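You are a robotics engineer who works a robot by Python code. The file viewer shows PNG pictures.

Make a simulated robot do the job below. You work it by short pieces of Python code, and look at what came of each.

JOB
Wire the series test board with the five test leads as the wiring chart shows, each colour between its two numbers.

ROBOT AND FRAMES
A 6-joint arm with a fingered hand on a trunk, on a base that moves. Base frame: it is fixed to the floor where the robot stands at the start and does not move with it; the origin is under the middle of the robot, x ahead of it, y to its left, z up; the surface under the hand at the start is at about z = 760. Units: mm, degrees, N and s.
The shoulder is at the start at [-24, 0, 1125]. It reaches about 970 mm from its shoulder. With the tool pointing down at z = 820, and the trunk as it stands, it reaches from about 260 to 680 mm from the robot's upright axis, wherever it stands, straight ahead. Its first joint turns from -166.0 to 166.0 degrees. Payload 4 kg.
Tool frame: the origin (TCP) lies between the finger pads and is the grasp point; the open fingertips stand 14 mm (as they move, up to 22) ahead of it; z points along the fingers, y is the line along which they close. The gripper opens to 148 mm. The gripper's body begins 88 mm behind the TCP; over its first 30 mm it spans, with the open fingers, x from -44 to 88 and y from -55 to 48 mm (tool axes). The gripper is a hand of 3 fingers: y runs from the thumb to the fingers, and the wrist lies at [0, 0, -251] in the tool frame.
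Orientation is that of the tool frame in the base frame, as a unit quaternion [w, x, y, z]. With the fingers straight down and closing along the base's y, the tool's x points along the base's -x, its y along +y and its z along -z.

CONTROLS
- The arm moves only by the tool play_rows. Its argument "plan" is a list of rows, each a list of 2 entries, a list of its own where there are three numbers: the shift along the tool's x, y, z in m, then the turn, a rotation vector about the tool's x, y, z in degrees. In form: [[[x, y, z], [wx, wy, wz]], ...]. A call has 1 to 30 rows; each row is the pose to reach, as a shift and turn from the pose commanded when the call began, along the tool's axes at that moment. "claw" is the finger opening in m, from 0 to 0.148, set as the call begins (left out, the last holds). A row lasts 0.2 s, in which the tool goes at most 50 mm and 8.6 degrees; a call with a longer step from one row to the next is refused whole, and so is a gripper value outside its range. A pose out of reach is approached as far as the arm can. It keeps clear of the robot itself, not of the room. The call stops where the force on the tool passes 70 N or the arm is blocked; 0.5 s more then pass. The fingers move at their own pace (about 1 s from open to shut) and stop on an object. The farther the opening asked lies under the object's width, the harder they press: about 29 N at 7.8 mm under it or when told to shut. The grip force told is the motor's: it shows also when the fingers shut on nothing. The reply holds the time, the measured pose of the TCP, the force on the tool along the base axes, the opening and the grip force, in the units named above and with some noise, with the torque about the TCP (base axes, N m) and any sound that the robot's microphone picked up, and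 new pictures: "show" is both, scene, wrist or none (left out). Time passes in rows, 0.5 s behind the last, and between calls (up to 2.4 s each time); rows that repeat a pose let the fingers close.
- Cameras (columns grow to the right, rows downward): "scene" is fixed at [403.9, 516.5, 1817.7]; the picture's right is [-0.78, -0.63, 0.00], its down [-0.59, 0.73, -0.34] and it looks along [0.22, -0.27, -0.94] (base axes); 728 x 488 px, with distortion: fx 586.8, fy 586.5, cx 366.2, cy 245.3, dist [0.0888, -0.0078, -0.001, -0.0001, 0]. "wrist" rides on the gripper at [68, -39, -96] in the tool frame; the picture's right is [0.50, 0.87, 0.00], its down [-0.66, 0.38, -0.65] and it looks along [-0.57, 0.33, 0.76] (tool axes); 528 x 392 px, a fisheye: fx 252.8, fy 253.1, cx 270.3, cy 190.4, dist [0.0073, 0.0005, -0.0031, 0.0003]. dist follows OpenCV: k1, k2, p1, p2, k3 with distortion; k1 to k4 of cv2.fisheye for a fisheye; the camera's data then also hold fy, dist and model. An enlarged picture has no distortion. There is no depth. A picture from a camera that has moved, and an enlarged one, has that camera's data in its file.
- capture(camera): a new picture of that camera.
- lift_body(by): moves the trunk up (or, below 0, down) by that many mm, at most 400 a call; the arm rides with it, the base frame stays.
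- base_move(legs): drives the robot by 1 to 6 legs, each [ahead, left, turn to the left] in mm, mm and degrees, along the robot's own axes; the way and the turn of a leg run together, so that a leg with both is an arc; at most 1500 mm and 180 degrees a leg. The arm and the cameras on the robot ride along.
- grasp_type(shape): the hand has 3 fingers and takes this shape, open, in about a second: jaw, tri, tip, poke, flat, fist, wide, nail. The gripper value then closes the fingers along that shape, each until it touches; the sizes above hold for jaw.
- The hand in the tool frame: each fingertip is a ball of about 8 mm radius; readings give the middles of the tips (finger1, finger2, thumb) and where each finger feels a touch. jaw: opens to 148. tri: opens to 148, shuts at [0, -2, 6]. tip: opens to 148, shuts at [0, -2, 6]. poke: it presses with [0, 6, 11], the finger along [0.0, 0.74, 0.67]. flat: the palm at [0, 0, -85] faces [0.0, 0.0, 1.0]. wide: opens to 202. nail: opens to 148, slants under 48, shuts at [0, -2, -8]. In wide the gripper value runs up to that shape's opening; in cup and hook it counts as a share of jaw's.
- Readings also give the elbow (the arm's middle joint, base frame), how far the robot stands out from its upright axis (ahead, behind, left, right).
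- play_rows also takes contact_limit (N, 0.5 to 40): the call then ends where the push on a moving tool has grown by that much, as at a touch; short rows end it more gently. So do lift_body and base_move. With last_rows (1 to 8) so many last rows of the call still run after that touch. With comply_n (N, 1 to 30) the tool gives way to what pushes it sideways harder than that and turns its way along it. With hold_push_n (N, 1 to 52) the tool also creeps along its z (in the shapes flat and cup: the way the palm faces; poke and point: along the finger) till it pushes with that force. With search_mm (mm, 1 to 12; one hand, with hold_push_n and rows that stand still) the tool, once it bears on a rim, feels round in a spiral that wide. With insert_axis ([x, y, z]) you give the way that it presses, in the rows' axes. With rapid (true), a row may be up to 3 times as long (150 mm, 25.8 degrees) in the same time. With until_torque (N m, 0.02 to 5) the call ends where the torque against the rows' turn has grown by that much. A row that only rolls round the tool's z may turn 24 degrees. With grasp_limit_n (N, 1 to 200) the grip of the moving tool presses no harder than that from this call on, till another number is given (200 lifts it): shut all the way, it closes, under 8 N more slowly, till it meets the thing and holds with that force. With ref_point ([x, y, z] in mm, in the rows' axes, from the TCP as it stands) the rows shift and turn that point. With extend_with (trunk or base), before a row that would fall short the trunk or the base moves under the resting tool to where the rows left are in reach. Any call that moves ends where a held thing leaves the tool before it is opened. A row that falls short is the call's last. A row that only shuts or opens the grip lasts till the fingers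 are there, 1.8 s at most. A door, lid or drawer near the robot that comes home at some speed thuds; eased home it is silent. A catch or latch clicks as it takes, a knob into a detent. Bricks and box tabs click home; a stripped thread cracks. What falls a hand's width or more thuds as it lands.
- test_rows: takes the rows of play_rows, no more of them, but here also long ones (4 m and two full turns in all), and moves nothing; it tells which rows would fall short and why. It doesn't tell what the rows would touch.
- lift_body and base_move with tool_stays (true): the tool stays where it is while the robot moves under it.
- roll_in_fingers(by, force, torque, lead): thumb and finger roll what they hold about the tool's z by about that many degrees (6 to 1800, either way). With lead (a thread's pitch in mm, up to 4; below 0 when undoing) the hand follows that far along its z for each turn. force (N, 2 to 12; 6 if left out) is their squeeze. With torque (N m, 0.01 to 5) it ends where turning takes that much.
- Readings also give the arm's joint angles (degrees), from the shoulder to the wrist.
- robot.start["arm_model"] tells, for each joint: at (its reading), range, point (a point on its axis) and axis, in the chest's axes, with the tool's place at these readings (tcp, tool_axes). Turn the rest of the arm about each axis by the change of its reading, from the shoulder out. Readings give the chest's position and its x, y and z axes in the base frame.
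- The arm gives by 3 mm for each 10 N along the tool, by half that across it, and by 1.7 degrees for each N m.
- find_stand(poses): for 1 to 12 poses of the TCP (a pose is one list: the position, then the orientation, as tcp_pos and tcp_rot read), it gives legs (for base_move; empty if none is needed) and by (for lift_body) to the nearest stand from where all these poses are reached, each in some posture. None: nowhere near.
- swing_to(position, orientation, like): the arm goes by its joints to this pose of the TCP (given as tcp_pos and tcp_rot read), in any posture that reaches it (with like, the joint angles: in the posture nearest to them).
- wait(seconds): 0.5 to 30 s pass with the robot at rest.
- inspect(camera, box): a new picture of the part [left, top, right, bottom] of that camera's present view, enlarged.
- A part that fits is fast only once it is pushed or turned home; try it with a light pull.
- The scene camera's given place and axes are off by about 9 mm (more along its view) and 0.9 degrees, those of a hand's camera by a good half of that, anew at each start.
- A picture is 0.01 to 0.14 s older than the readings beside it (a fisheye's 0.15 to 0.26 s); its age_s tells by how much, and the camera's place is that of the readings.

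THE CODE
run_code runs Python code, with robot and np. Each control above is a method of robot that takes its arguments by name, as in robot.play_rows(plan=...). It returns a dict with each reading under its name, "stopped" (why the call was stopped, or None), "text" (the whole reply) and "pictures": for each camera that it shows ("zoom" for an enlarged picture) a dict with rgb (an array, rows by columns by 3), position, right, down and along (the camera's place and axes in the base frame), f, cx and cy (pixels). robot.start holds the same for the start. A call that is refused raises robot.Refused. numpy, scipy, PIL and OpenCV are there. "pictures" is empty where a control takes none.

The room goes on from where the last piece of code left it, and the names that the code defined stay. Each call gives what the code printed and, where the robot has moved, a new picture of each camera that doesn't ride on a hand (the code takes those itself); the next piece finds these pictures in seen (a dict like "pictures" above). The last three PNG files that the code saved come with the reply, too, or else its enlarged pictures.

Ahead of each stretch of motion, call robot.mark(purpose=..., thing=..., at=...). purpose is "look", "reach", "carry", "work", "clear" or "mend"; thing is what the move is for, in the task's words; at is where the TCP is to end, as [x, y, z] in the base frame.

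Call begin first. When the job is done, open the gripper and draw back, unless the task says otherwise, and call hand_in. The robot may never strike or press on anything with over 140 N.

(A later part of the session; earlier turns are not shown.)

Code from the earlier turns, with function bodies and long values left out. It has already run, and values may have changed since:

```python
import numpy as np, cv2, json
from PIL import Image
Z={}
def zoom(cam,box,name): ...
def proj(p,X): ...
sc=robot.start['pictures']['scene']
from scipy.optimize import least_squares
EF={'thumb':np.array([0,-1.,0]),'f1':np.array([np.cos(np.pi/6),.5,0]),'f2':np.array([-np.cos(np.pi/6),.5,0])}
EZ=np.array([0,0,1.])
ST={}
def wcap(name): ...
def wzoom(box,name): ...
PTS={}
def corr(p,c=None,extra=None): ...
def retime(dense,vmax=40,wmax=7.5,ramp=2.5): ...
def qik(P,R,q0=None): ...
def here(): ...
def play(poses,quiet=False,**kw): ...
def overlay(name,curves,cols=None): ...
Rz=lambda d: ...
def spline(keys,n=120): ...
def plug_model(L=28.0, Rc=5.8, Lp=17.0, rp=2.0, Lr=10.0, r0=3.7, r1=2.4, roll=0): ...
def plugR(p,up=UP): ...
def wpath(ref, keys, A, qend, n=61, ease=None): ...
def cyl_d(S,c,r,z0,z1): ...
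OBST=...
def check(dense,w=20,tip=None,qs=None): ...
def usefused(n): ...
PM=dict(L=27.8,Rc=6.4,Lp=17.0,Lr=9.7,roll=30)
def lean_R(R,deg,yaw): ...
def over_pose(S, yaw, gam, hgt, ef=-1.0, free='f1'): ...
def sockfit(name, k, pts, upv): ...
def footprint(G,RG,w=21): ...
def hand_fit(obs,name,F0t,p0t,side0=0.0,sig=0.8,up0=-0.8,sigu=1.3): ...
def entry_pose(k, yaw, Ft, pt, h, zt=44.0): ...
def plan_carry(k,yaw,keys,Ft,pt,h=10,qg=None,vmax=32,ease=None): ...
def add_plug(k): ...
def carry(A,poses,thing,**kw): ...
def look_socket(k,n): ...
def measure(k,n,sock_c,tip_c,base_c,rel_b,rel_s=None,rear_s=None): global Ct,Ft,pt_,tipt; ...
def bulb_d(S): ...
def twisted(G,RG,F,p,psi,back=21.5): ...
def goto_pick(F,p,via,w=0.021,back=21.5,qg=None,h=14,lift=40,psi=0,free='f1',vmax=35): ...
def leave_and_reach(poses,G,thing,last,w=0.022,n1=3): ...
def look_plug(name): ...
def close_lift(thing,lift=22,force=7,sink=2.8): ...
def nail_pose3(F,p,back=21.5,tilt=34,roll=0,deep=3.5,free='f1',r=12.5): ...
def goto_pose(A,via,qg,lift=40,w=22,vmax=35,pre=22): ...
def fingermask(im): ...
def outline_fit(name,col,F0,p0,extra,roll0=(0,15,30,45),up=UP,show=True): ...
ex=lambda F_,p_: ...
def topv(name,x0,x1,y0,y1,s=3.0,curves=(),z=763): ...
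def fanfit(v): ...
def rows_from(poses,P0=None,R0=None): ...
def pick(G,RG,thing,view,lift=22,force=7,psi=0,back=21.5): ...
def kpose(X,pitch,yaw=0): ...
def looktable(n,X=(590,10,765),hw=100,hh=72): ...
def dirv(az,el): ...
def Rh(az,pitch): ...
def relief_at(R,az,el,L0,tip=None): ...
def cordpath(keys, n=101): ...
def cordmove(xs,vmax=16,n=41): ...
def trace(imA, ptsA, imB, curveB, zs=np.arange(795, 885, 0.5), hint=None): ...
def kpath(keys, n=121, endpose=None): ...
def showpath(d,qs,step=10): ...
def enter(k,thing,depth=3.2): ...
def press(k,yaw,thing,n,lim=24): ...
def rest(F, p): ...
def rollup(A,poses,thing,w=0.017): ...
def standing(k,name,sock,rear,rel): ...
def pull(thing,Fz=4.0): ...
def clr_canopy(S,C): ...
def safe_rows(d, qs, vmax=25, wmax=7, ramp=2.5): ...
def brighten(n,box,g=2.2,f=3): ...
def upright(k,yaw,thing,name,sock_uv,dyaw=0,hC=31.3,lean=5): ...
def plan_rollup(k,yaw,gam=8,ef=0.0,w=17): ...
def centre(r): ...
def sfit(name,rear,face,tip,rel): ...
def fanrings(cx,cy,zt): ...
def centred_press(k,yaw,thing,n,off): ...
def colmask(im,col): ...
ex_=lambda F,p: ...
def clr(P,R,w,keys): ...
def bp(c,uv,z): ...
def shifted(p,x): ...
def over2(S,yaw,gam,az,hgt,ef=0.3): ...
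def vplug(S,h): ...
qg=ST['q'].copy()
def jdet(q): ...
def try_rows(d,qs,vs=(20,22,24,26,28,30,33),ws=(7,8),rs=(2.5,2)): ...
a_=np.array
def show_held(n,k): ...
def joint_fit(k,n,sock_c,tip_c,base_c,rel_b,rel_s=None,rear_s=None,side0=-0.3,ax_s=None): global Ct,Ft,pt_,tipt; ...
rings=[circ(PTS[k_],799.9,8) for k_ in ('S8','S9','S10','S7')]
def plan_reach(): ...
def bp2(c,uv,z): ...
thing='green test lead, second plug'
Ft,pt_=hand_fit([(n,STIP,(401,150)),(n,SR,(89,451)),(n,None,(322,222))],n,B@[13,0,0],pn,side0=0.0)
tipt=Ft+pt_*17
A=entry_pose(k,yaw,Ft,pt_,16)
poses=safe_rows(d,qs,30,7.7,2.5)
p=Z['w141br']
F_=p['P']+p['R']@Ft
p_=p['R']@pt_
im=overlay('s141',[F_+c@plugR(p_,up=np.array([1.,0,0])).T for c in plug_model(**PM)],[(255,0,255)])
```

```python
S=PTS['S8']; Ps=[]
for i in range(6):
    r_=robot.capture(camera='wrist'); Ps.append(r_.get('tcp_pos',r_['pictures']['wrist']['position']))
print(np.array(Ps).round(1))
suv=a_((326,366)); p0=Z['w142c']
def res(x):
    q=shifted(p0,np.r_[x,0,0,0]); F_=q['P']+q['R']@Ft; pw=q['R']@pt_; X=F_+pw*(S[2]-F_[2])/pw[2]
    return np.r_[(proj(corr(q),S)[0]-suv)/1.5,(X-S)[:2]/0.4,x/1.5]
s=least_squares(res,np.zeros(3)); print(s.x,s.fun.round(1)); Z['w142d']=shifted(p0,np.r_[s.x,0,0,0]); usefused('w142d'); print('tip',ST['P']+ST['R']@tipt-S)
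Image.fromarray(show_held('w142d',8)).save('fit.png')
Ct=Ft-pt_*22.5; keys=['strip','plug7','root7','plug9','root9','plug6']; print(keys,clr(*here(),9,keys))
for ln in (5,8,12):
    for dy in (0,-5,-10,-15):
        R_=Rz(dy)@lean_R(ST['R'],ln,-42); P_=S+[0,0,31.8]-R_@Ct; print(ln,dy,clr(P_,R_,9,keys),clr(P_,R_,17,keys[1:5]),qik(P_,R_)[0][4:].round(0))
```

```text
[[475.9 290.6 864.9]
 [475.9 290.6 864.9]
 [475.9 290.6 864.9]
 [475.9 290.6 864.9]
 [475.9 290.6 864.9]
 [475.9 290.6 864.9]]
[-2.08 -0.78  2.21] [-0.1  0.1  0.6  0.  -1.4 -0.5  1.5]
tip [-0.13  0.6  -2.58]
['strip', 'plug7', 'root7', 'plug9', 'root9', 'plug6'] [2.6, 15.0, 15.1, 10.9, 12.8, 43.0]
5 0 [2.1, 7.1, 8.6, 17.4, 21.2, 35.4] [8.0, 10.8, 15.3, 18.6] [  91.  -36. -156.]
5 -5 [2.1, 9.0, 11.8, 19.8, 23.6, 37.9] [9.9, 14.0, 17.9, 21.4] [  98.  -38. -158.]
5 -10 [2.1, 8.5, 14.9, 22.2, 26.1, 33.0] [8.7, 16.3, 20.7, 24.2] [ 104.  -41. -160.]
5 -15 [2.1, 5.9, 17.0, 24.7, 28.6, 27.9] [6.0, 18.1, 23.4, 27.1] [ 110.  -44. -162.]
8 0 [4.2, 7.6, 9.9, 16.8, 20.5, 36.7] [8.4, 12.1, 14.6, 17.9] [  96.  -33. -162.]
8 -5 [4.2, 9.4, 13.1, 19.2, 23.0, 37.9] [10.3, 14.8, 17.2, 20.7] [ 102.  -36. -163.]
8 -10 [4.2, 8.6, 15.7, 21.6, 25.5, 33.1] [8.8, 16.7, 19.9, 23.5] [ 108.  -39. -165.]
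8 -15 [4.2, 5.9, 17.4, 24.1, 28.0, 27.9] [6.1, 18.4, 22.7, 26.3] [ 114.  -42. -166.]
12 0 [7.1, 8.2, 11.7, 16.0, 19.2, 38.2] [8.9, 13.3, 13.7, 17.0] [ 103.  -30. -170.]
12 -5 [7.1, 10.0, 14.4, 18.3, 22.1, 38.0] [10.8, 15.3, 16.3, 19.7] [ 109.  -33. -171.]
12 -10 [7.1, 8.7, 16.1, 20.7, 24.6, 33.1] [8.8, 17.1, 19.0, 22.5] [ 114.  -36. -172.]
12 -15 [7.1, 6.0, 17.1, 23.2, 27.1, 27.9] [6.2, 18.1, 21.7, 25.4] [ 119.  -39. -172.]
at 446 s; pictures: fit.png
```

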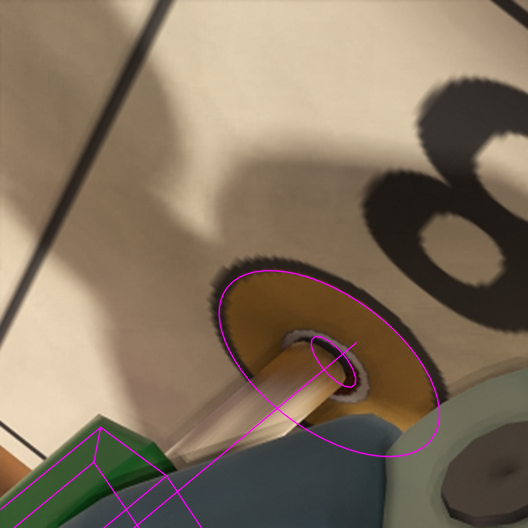

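```python
upright(8,-42,thing,'w142d',suv,dyaw=-9,hC=31.8,lean=6)
wzoom([225,110,345,240],'w143')
b=overlay('w143',vplug(S,9.5)+rings,[(255,0,255)]); Image.fromarray(b).resize((792,792)).save('fit.png')
```

```text
reg [ 0.   -0.    0.01 -0.   -0.   -0.  ] [-0.  0.]
C-S [ 5.06 -8.03 35.63]
clear: {'strip': (3.7, 0.0), 'base': (25.7, 0.0), 'plug7': (9.0, 1.0), 'root7': (13.2, 0.72), 'plug9': (11.5, 0.0), 'root9': (13.8, 0.0), 'plug6': (34.1, 1.0), 'root6': (33.5, 0.74)}
time: 448.0 | tcp_pos: [588.3, 283.7, 822.0] | tcp_rot: [0.25, 0.184, 0.927, -0.211] | ft_force: [0.0, -0.9, 3.2] | wrist_torque: [0.01, -0.01, 0.03] | width: 9.8 | grip_force: 6.9 | fingertips: [[8.5, 4.2, -10.9], [-11.2, 7.1, -7.6], [0.4, -12.8, -7.9]] | touch: [-, [-10.3, 1.0, -3.7], [-3.5, -9.6, -3.5]] | joint angles: [-19.2, 47.4, 0.0, 98.8, 104.1, -39.4, -162.0] | joints allow a turn about the tool's z of: [330.0, -10.0]
tips [[1.7, 0.6, 14.3], [-9.3, -11.7, 2.9], [-9.4, 11.3, 3.2]] touch [None, [-9.0, -6.0, -1.6], [-8.4, 6.6, -1.5]]
C-S [ 1.75  0.58 30.05]
at 448 s; pictures: scene, w143.png, fit.png
```

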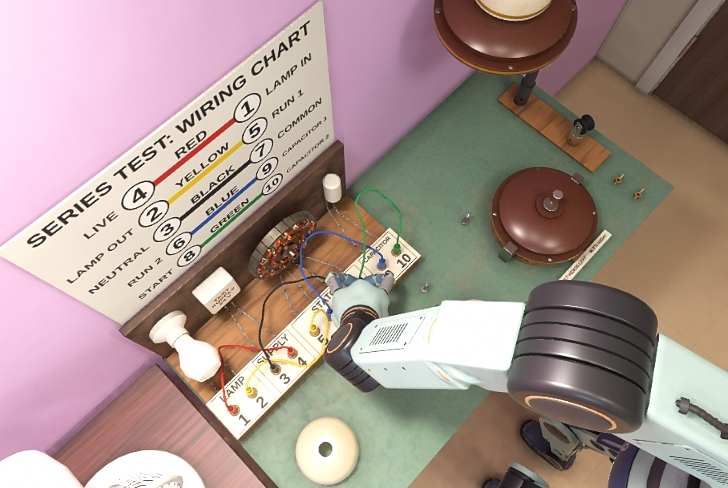

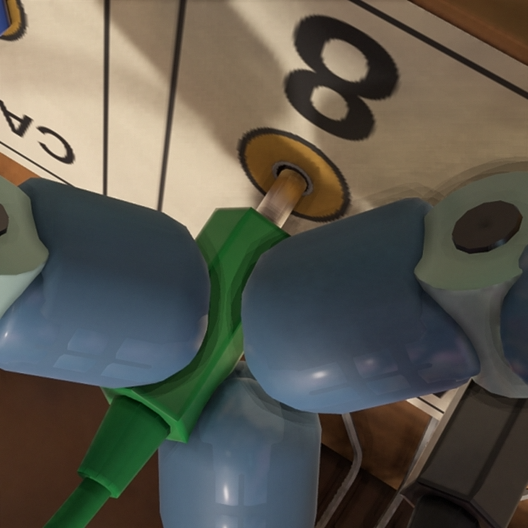

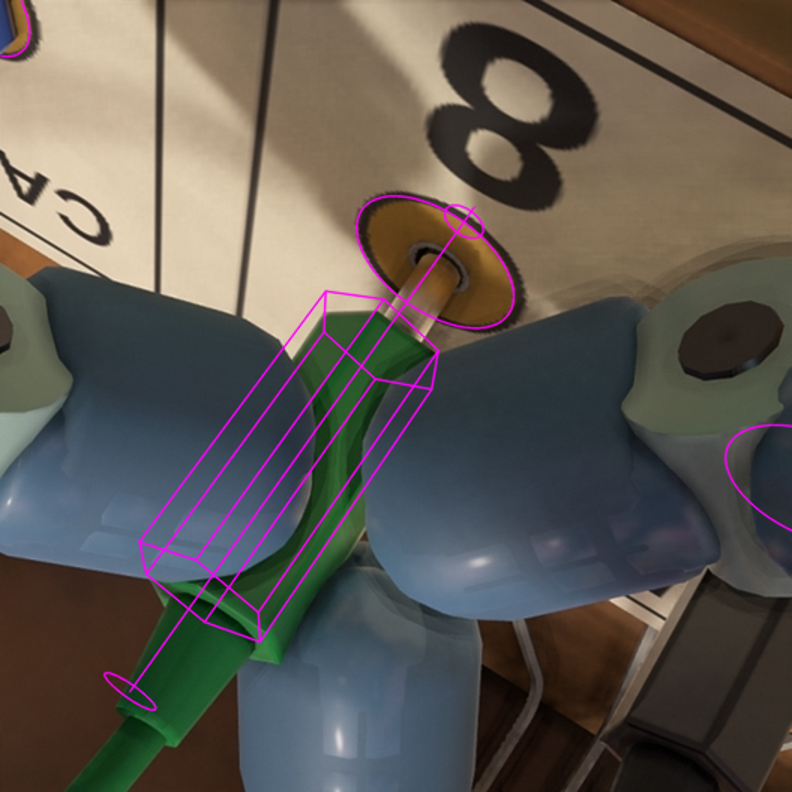

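```python
_=standing(8,'w143',(293,180),(144,412),(100,483)); usefused('w143r')
A=over_pose(S,-60,9,31.5,ef=0.2); qg[4:]=[-16,36,-39]; q1,e=qik(*A,qg); print(q1)
d=wpath(0.2*EF['f1']-8*EZ,[],A,q1,n=121); check(d[::3],17,qs=ST['qs'][::3])
for i in range(0,121,10): print(ST['qs'][i][4:].round(0),d[i][1][:,2].round(2),round(np.degrees(np.arctan2(*(-(d[i][1]@EF['f1']))[1::-1]))),clr(*d[i],17,keys))
poses=safe_rows(d,ST['qs'],40,6,2.5)
```

```text
reg [-0.26 -0.72 -0.11 -0.01  0.   -0.  ] [-0.14 -0.13]
res [-0.1  0.6  0.2 -0.7  0.1  0.   0. ] sd [0.98 0.39 0.72] [1.3  4.91]
face h 9.8 lean [4.4 1.3] off-centre tool [-11.8  -5.3] world [ 7.1 -7.3  7.9] along f1 -12.8
[ -8.11  46.09   0.    87.73 -16.02  36.35 -39.25]
clear: {'strip': (-0.9, 0.0), 'base': (21.1, 0.0), 'plug7': (5.7, 1.0), 'root7': (11.4, 0.9), 'plug9': (6.4, 0.88), 'root9': (10.6, 0.95), 'plug6': (28.7, 1.0), 'root6': (31.2, 1.0), 'plug10': (31.2, 0.75), 'root10': (33.0, 0.85)}
[ 104.  -39. -162.] [ 0.39 -0.48 -0.79] -53 [-0.9, 8.3, 16.1, 19.0, 22.8, 33.4]
[  94.  -33. -152.] [ 0.44 -0.4  -0.8 ] -55 [0.5, 7.7, 16.6, 16.0, 20.3, 33.6]
[  84.  -27. -142.] [ 0.48 -0.31 -0.82] -57 [3.0, 7.1, 17.7, 13.7, 18.2, 33.4]
[  74.  -20. -131.] [ 0.49 -0.21 -0.84] -59 [6.1, 6.6, 18.4, 12.1, 16.9, 33.1]
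[  64.  -14. -121.] [ 0.49 -0.12 -0.86] -60 [9.7, 6.2, 16.6, 11.1, 16.0, 32.7]
[  54.   -8. -111.] [ 0.47 -0.04 -0.88] -61 [13.5, 6.0, 15.0, 10.2, 15.4, 32.6]
[  44.   -2. -101.] [ 0.43  0.03 -0.9 ] -61 [15.1, 6.0, 13.6, 9.6, 15.0, 32.7]
[ 34.   5. -90.] [ 0.38  0.08 -0.92] -61 [14.9, 6.0, 12.7, 9.0, 14.4, 33.0]
[ 24.  11. -80.] [ 0.31  0.1  -0.94] -61 [15.3, 6.1, 12.0, 8.2, 13.3, 33.1]
[ 14.  17. -70.] [ 0.25  0.09 -0.96] -60 [16.2, 6.2, 11.6, 7.4, 12.1, 33.0]
[  4.  24. -60.] [ 0.18  0.05 -0.98] -60 [17.6, 6.1, 11.4, 6.6, 11.1, 32.4]
[ -6.  30. -49.] [ 0.12 -0.03 -0.99] -60 [18.7, 6.0, 11.4, 6.5, 10.6, 31.0]
[-16.  36. -39.] [ 0.08 -0.14 -0.99] -60 [17.7, 5.7, 11.8, 7.2, 10.8, 28.7]
12 rows, least |q6| 3.5 every row is in reach
at 448 s; pictures: scene
```

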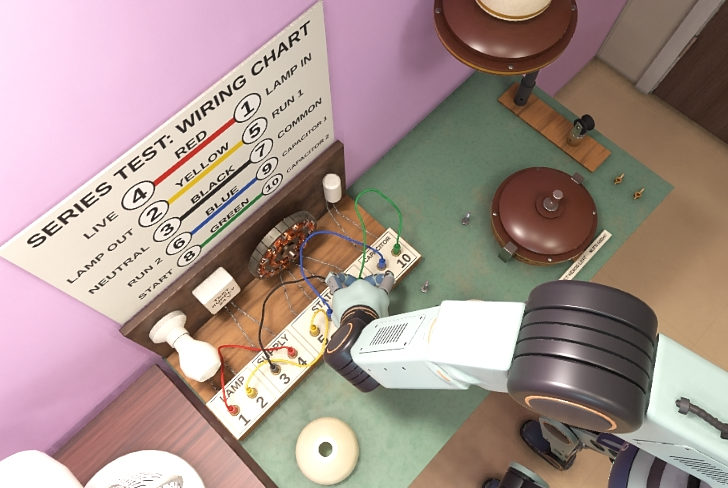

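```python
rollup(A,poses,thing,w=0.0175)
wzoom([225,110,345,240],'w144'); print(proj(corr(Z['w144']),S),ST['q'])
b=overlay('w144',vplug(S,9.5)+rings,[(255,0,255)]); Image.fromarray(b).resize((792,792)).save('fit.png')
```

```text
rolled [0.89 1.33 0.29] None [0.5, -0.2, -1.0] [[15.0, 9.2, -7.9], [-13.9, 7.8, -8.3], [0.0, -16.8, -7.8]] None
[[257.16 193.46]] [ -8.1  46.3   0.   87.5 -16.1  36.3 -39.1]
at 451 s; pictures: scene, w144.png, fit.png
```

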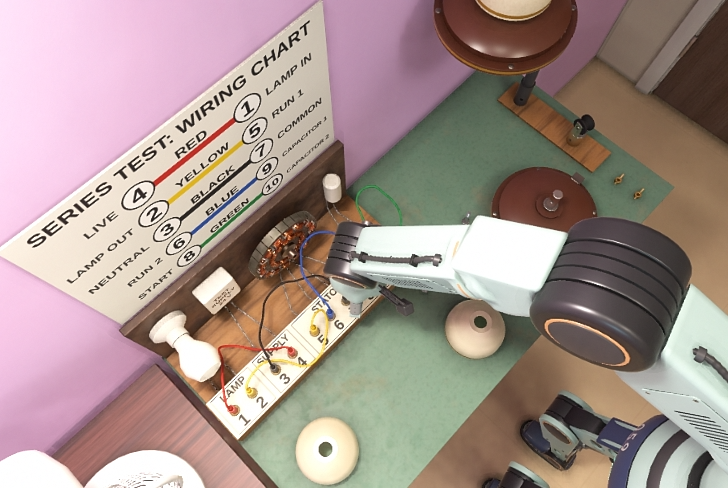

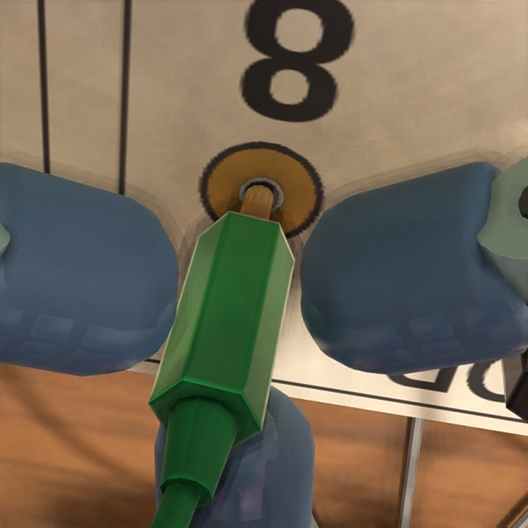

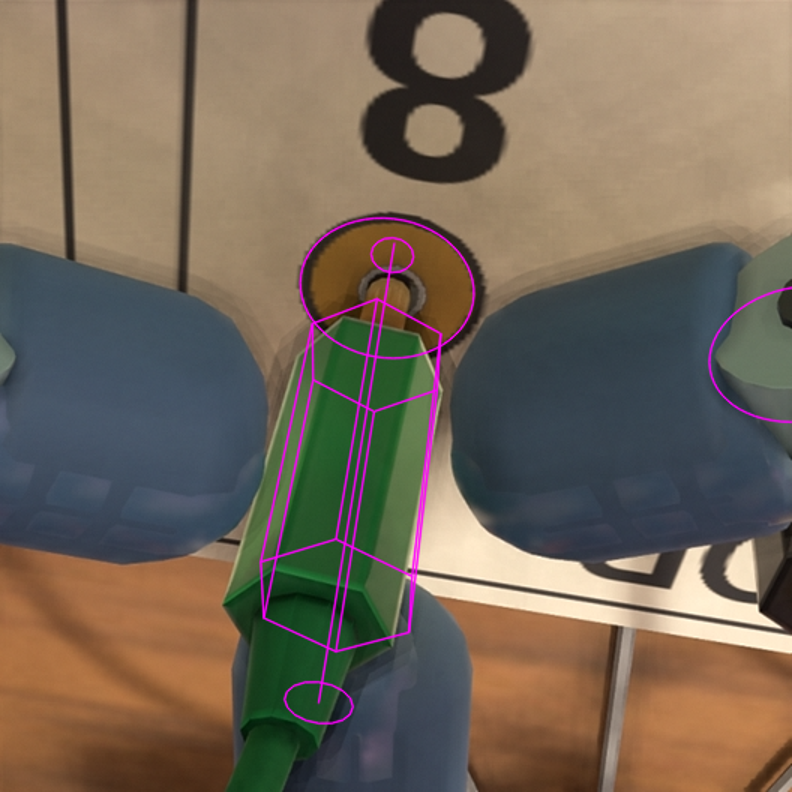

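```python
off=standing(8,'w144',(261,193),(206,416),(185,492)); usefused('w144r')
print(clr(ST['P']+off,ST['R'],17,keys))
```

```text
reg [ 0.06 -0.49  0.08 -0.01 -0.    0.  ] [-0.13  0.01]
res [-0.6  0.5  0.5 -0.5  0.1 -0.1 -0. ] sd [0.4  0.29 0.79] [0.65 1.88]
face h 9.5 lean [ 6.2 -4.1] off-centre tool [-3.5 -0.7] world [ 2.6 -2.3  0.5] along f1 -3.4
[17.7, 3.5, 9.2, 3.6, 6.8, 27.2]
at 451 s; pictures: none, as the robot has not moved
```

```python
r=centred_press(8,-60,thing,145,off*0.9)
```

```text
grip 7.9 [-1.0, 2.5, 0.1] centre [ 0.8  1.  12.6]
to upright [-3.5  1.2  0. ]
grip 25.9 [0.2, 4.2, -0.3] [[9.3, 6.9, -8.3], [-9.6, 4.3, -8.2], [0.2, -11.0, -9.0]]
time: 457.4 | tcp_pos: [590.0, 279.2, 810.4] | tcp_rot: [0.059, 0.259, 0.963, -0.052] | ft_force: [3.4, 1.4, 19.1] | wrist_torque: [0.12, 0.02, 0.04] | width: 10.0 | grip_force: 25.9 | fingertips: [[9.6, 7.0, -8.5], [-10.1, 5.1, -10.0], [-0.5, -11.5, -9.8]] | touch: [[5.7, 4.3, -3.1], [-5.8, 1.7, -6.9], [0.0, -6.0, -6.7]] | joint angles: [-8.1, 47.6, 0.0, 87.5, -16.4, 34.6, -38.6] | joints allow a turn about the tool's z of: [210.0, -130.0] | heard: snap
went [  0.2  -0.3 -12.4] above panel 10.522970322965875
at 457 s; pictures: scene, w145.png
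```

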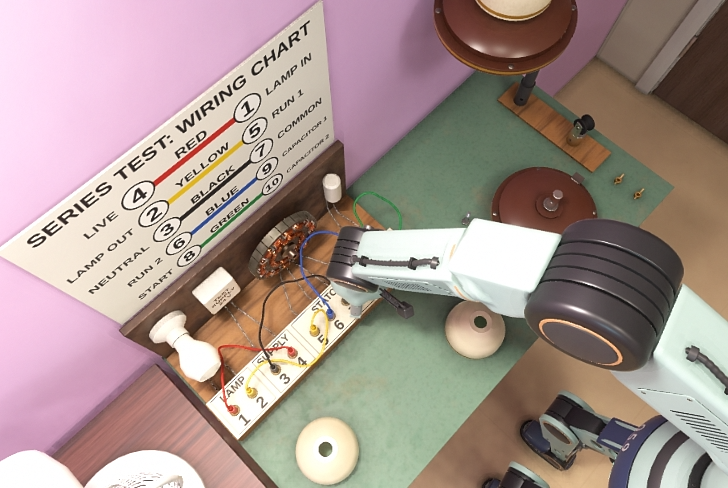

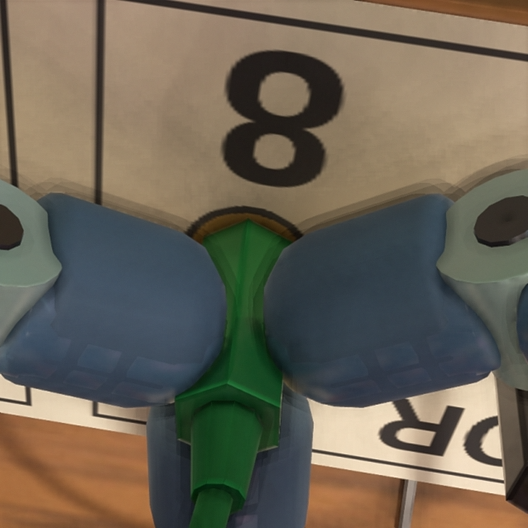

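```python
pull(thing,3.5); add_plug(8); OBST['root8']=lambda S:cyl_d(S,PTS['S8'],2.0,838,856)
wcap('w146f')
```

```text
pull 15.4 [1.9, 2.3, -3.1] moved [-2.   0.3  1.9] 25.7 ['mean force: [3.15, 2.63, -4.0]']
at 459 s; pictures: scene, w146f.png
```

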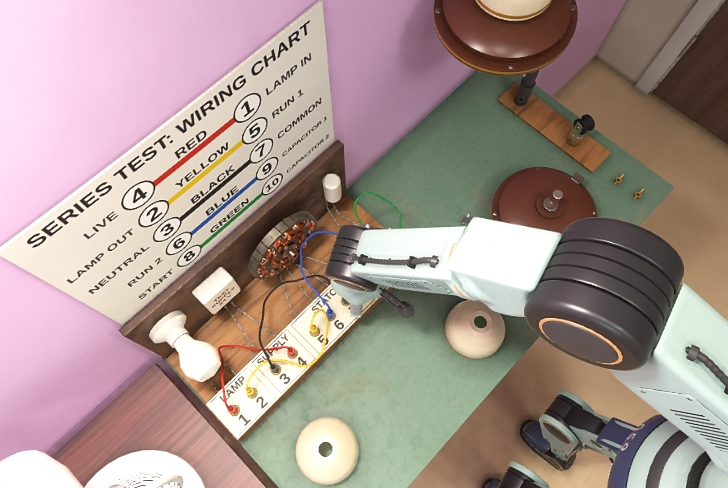

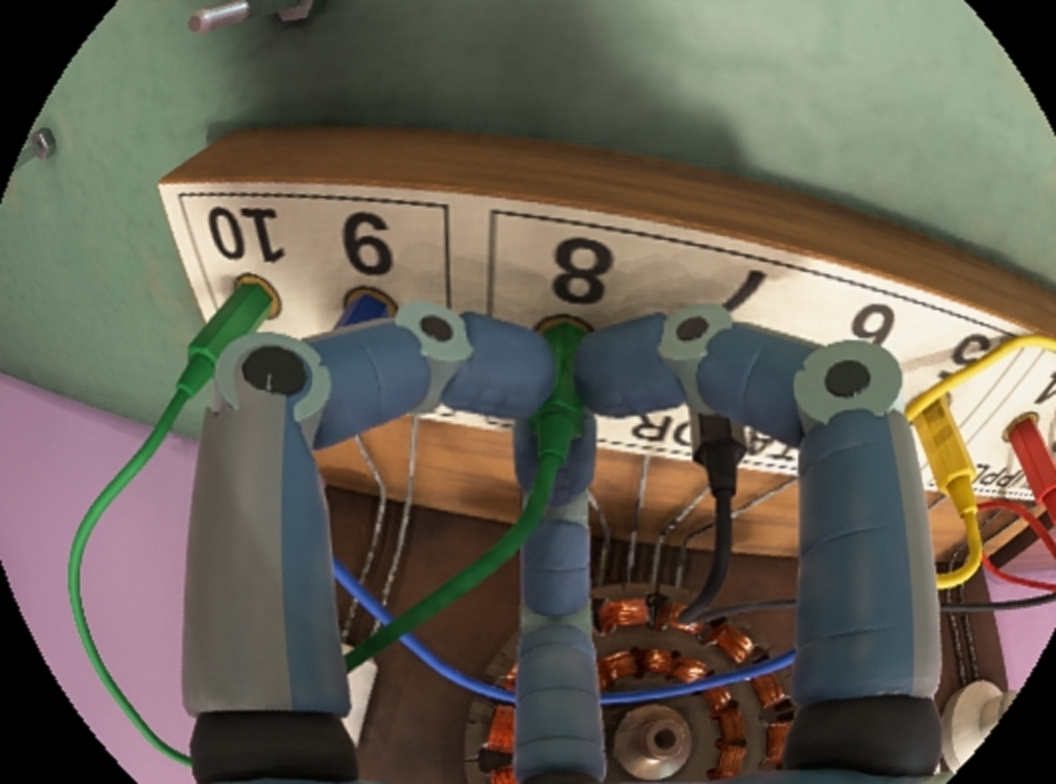

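```python
P0,R0=here(); up=[(P0+[0,0,z],R0) for z in (0,6,22,44,62)]
end=(a_([460.,275,965]),R0)
d=spline([up[-1],(up[-1][0]+[-22,0,34],R0),(a_([520.,278,945]),R0),end],41)
qs=[]; q_=ST['q']
for P_,R_ in d: q_=qik(P_,R_,q_)[0]; qs.append(q_)
check(up,19); check(d,70,None,qs); print(qs[-1].round(0))
back=retime(d,vmax=30,wmax=7,ramp=2); t=robot.test_rows(plan=rows_from(up+back))['text'].split('\n')[0]; print(t)
if 'every row' in t:
    robot.mark(purpose='clear',thing='green test lead',at=end[0].round().tolist())
    r=play(up,claw=0.0185,grasp_limit_n=200)
    if not r['stopped']: r=play(back,claw=0.06)
    zoom('scene',[205,200,435,440],'s147'); zoom('scene',[215,335,315,430],'s147a'); zoom('scene',[295,225,425,345],'s147b')
```

```text
clear: {'strip': (6.4, 0.0), 'base': (28.4, 0.0), 'plug7': (6.5, 0.0), 'root7': (11.0, 0.5), 'plug9': (8.3, 0.0), 'root9': (12.8, 0.25), 'plug6': (27.6, 0.0), 'root6': (32.0, 0.0), 'plug8': (1.1, 0.0), 'root8': (5.6, 0.5)}
clear: {'stator': (29.7, 0.0), 'plug7': (31.9, 0.0), 'root7': (21.3, 0.0), 'root9': (25.9, 0.0)}
[-10.  17.   0. 116. -16.  38. -37.]
every row is in reach
time: 461.0 | tcp_pos: [588.1, 279.1, 878.0] | tcp_rot: [0.055, 0.259, 0.963, -0.053] | ft_force: [-0.7, 0.2, -0.4] | wrist_torque: [-0.04, 0.05, -0.02] | width: 17.3 | grip_force: 0.0 | fingertips: [[15.1, 8.4, -8.1], [-14.6, 8.2, -8.1], [-0.1, -16.7, -8.4]] | joint angles: [-8.2, 40.1, 0.0, 88.6, -14.1, 41.2, -41.3] | joints allow a turn about the tool's z of: [210.0, -130.0]
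time: 463.1 | tcp_pos: [460.5, 275.2, 964.8] | tcp_rot: [0.055, 0.259, 0.963, -0.053] | ft_force: [-0.4, 0.8, 0.6] | wrist_torque: [-0.01, 0.0, 0.01] | width: 59.3 | grip_force: 0.1 | fingertips: [[33.4, 19.4, -1.4], [-31.8, 19.3, -1.7], [-0.1, -38.1, -0.8]] | joint angles: [-10.3, 16.8, 0.0, 115.3, -15.7, 38.3, -37.5] | joints allow a turn about the tool's z of: [210.0, -130.0]
at 463 s; pictures: scene, s147.png, s147a.png, s147b.png
```

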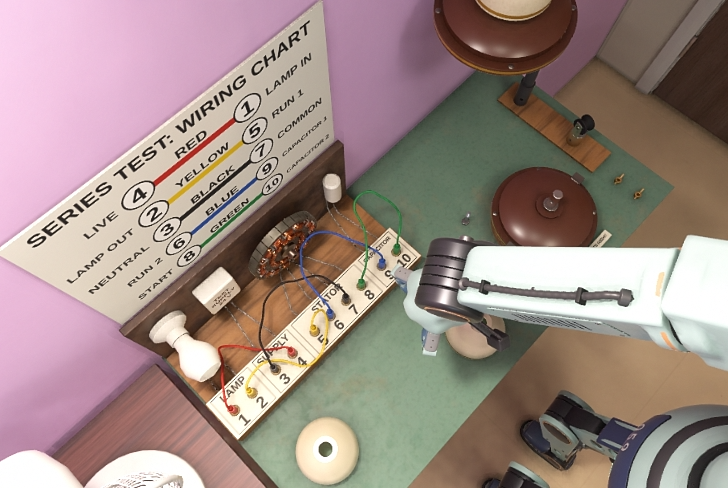

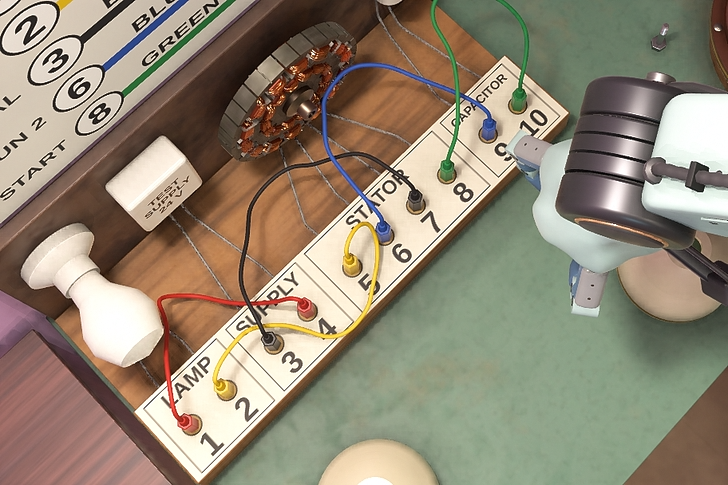

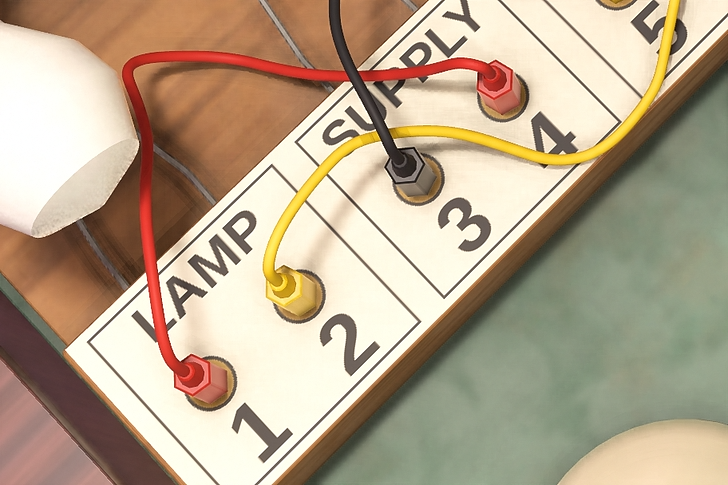

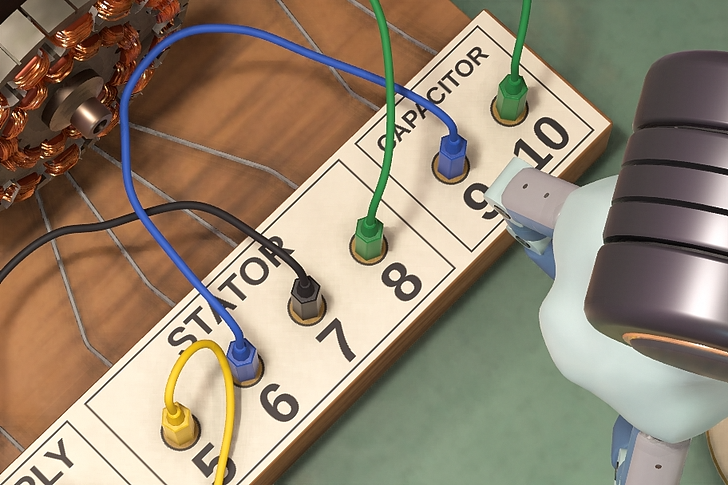

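```python
wcap('w148f'); c=corr(Z['w148f']); tiles=[]
sx=Z['w148f']['rgb'].shape[1]/528
for k_ in range(1,11):
    S_=PTS['S%d'%k_]; u=proj(c,S_+[0,0,18])[0]/sx; hw=max(14,int(9000/np.linalg.norm(S_-Z['w148f']['position'])*0.9))
    try:
        p_=robot.inspect(camera='wrist',box=[int(u[0]-hw),int(u[1]-hw),int(u[0]+hw),int(u[1]+hw)])['pictures']['zoom']; im=cv2.resize(p_['rgb'],(300,300))
    except Exception as e: im=np.zeros((300,300,3),np.uint8); print(k_,u,e)
    cv2.putText(im,str(k_),(5,25),0,0.9,(255,255,0),2); tiles.append(im)
Image.fromarray(np.vstack([np.hstack(tiles[:5]),np.hstack(tiles[5:])])).save('seat.png')
now=robot.capture(camera='scene')['pictures']['scene']['rgb']
Image.fromarray(np.hstack([robot.start['pictures']['scene']['rgb'],now])).resize((2184,732)).save('cmp.png')
```

```text
at 463 s; pictures: w148f.png, seat.png
```

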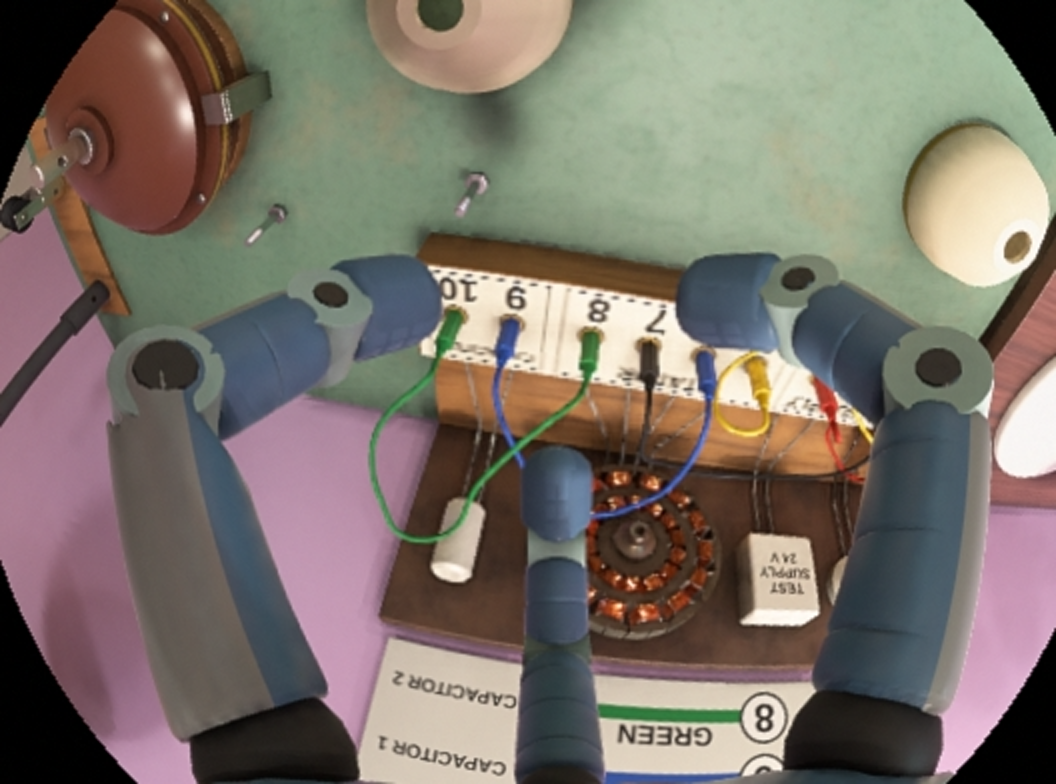

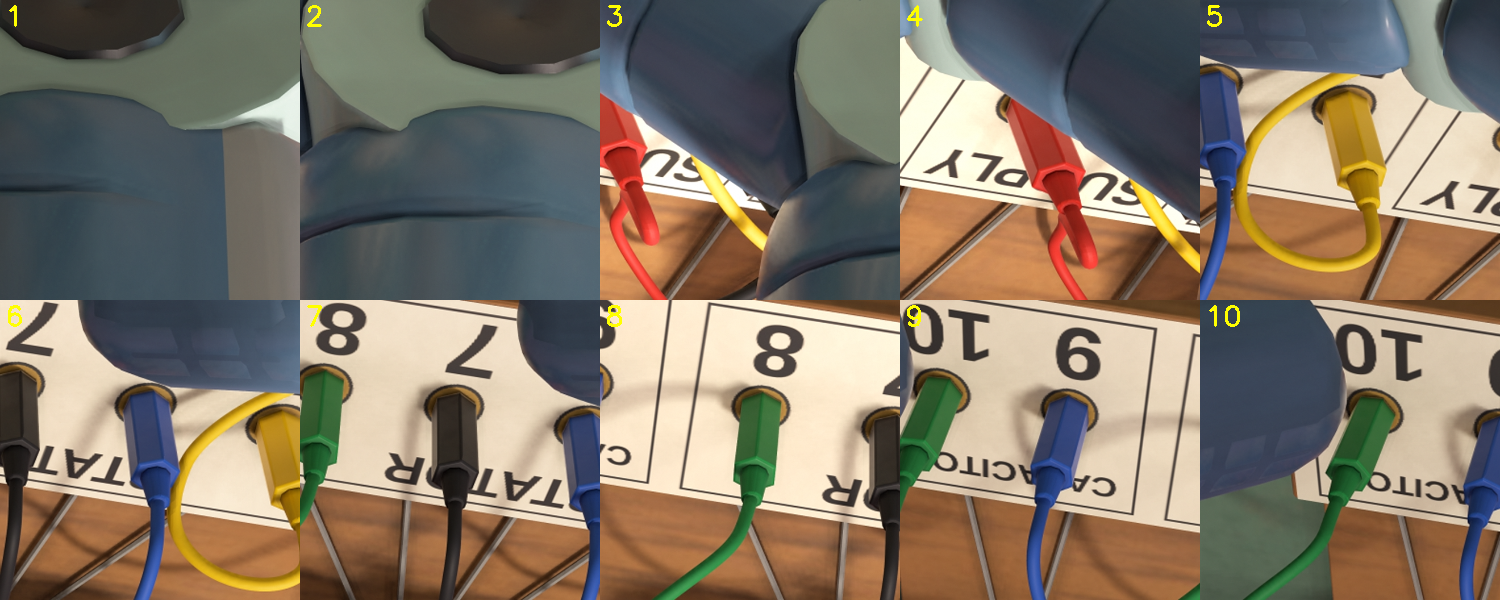

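```python
tiles=[]
for k_ in (1,2,3,4):
    S_=PTS['S%d'%k_]; u=proj(corr(sc),S_+[0,0,15])[0]
    Z['t']=robot.inspect(camera='scene',box=[int(u[0]-15),int(u[1]-10),int(u[0]+15),int(u[1]+10)])['pictures']['zoom']
    tiles.append(cv2.resize(Z['t']['rgb'],(450,300)))
Image.fromarray(np.vstack([np.hstack(tiles[:2]),np.hstack(tiles[2:])])).save('seat2.png')
Image.fromarray(np.hstack([robot.start['pictures']['scene']['rgb'],now])).save('cmp2.png')
```

```text
at 463 s; pictures: seat2.png, cmp2.png
```

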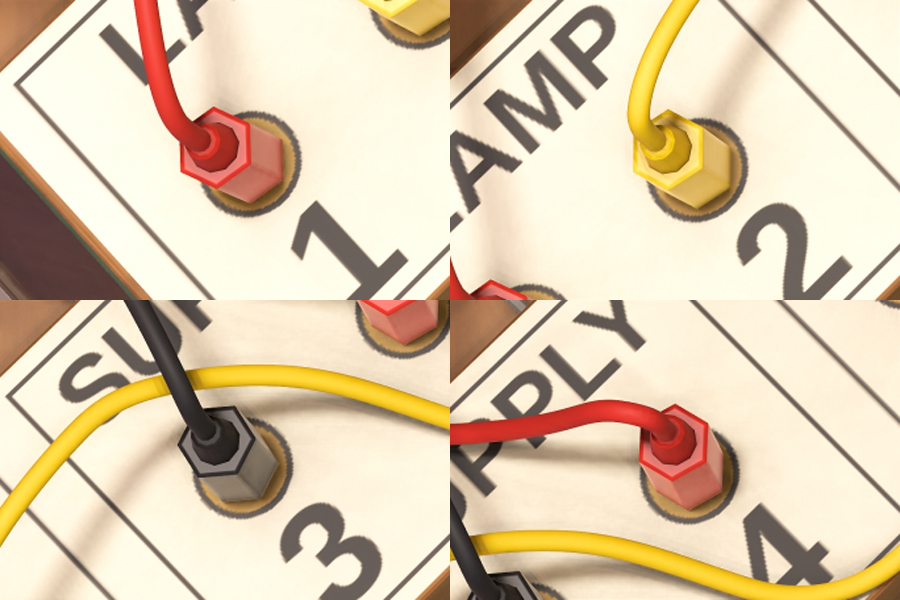

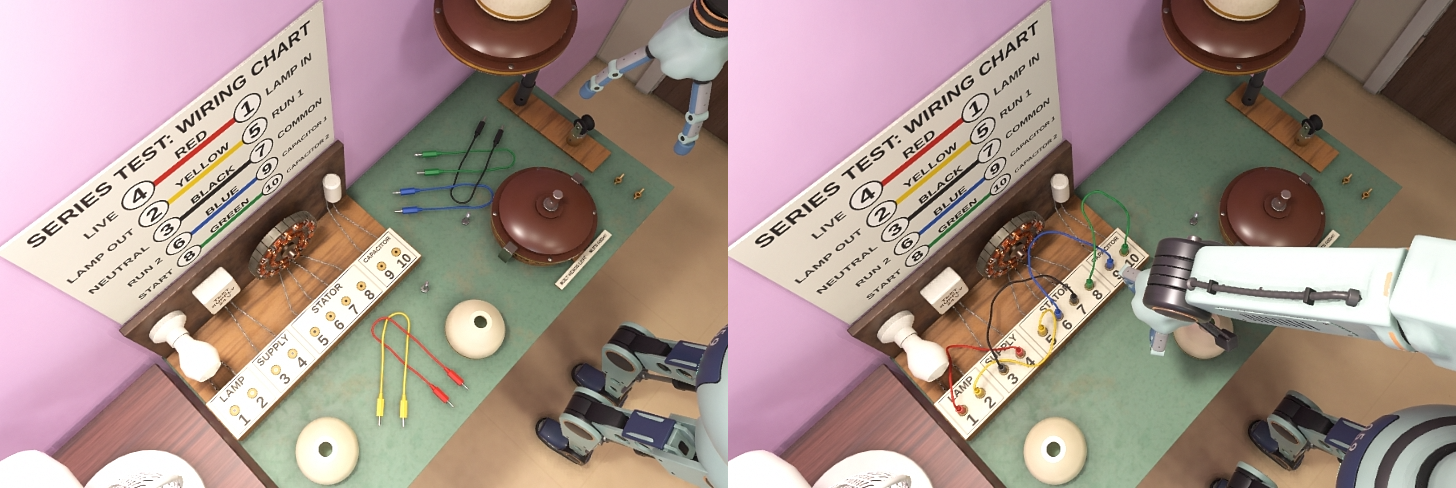

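Request:
hand_in()

```text
Handed in.
```

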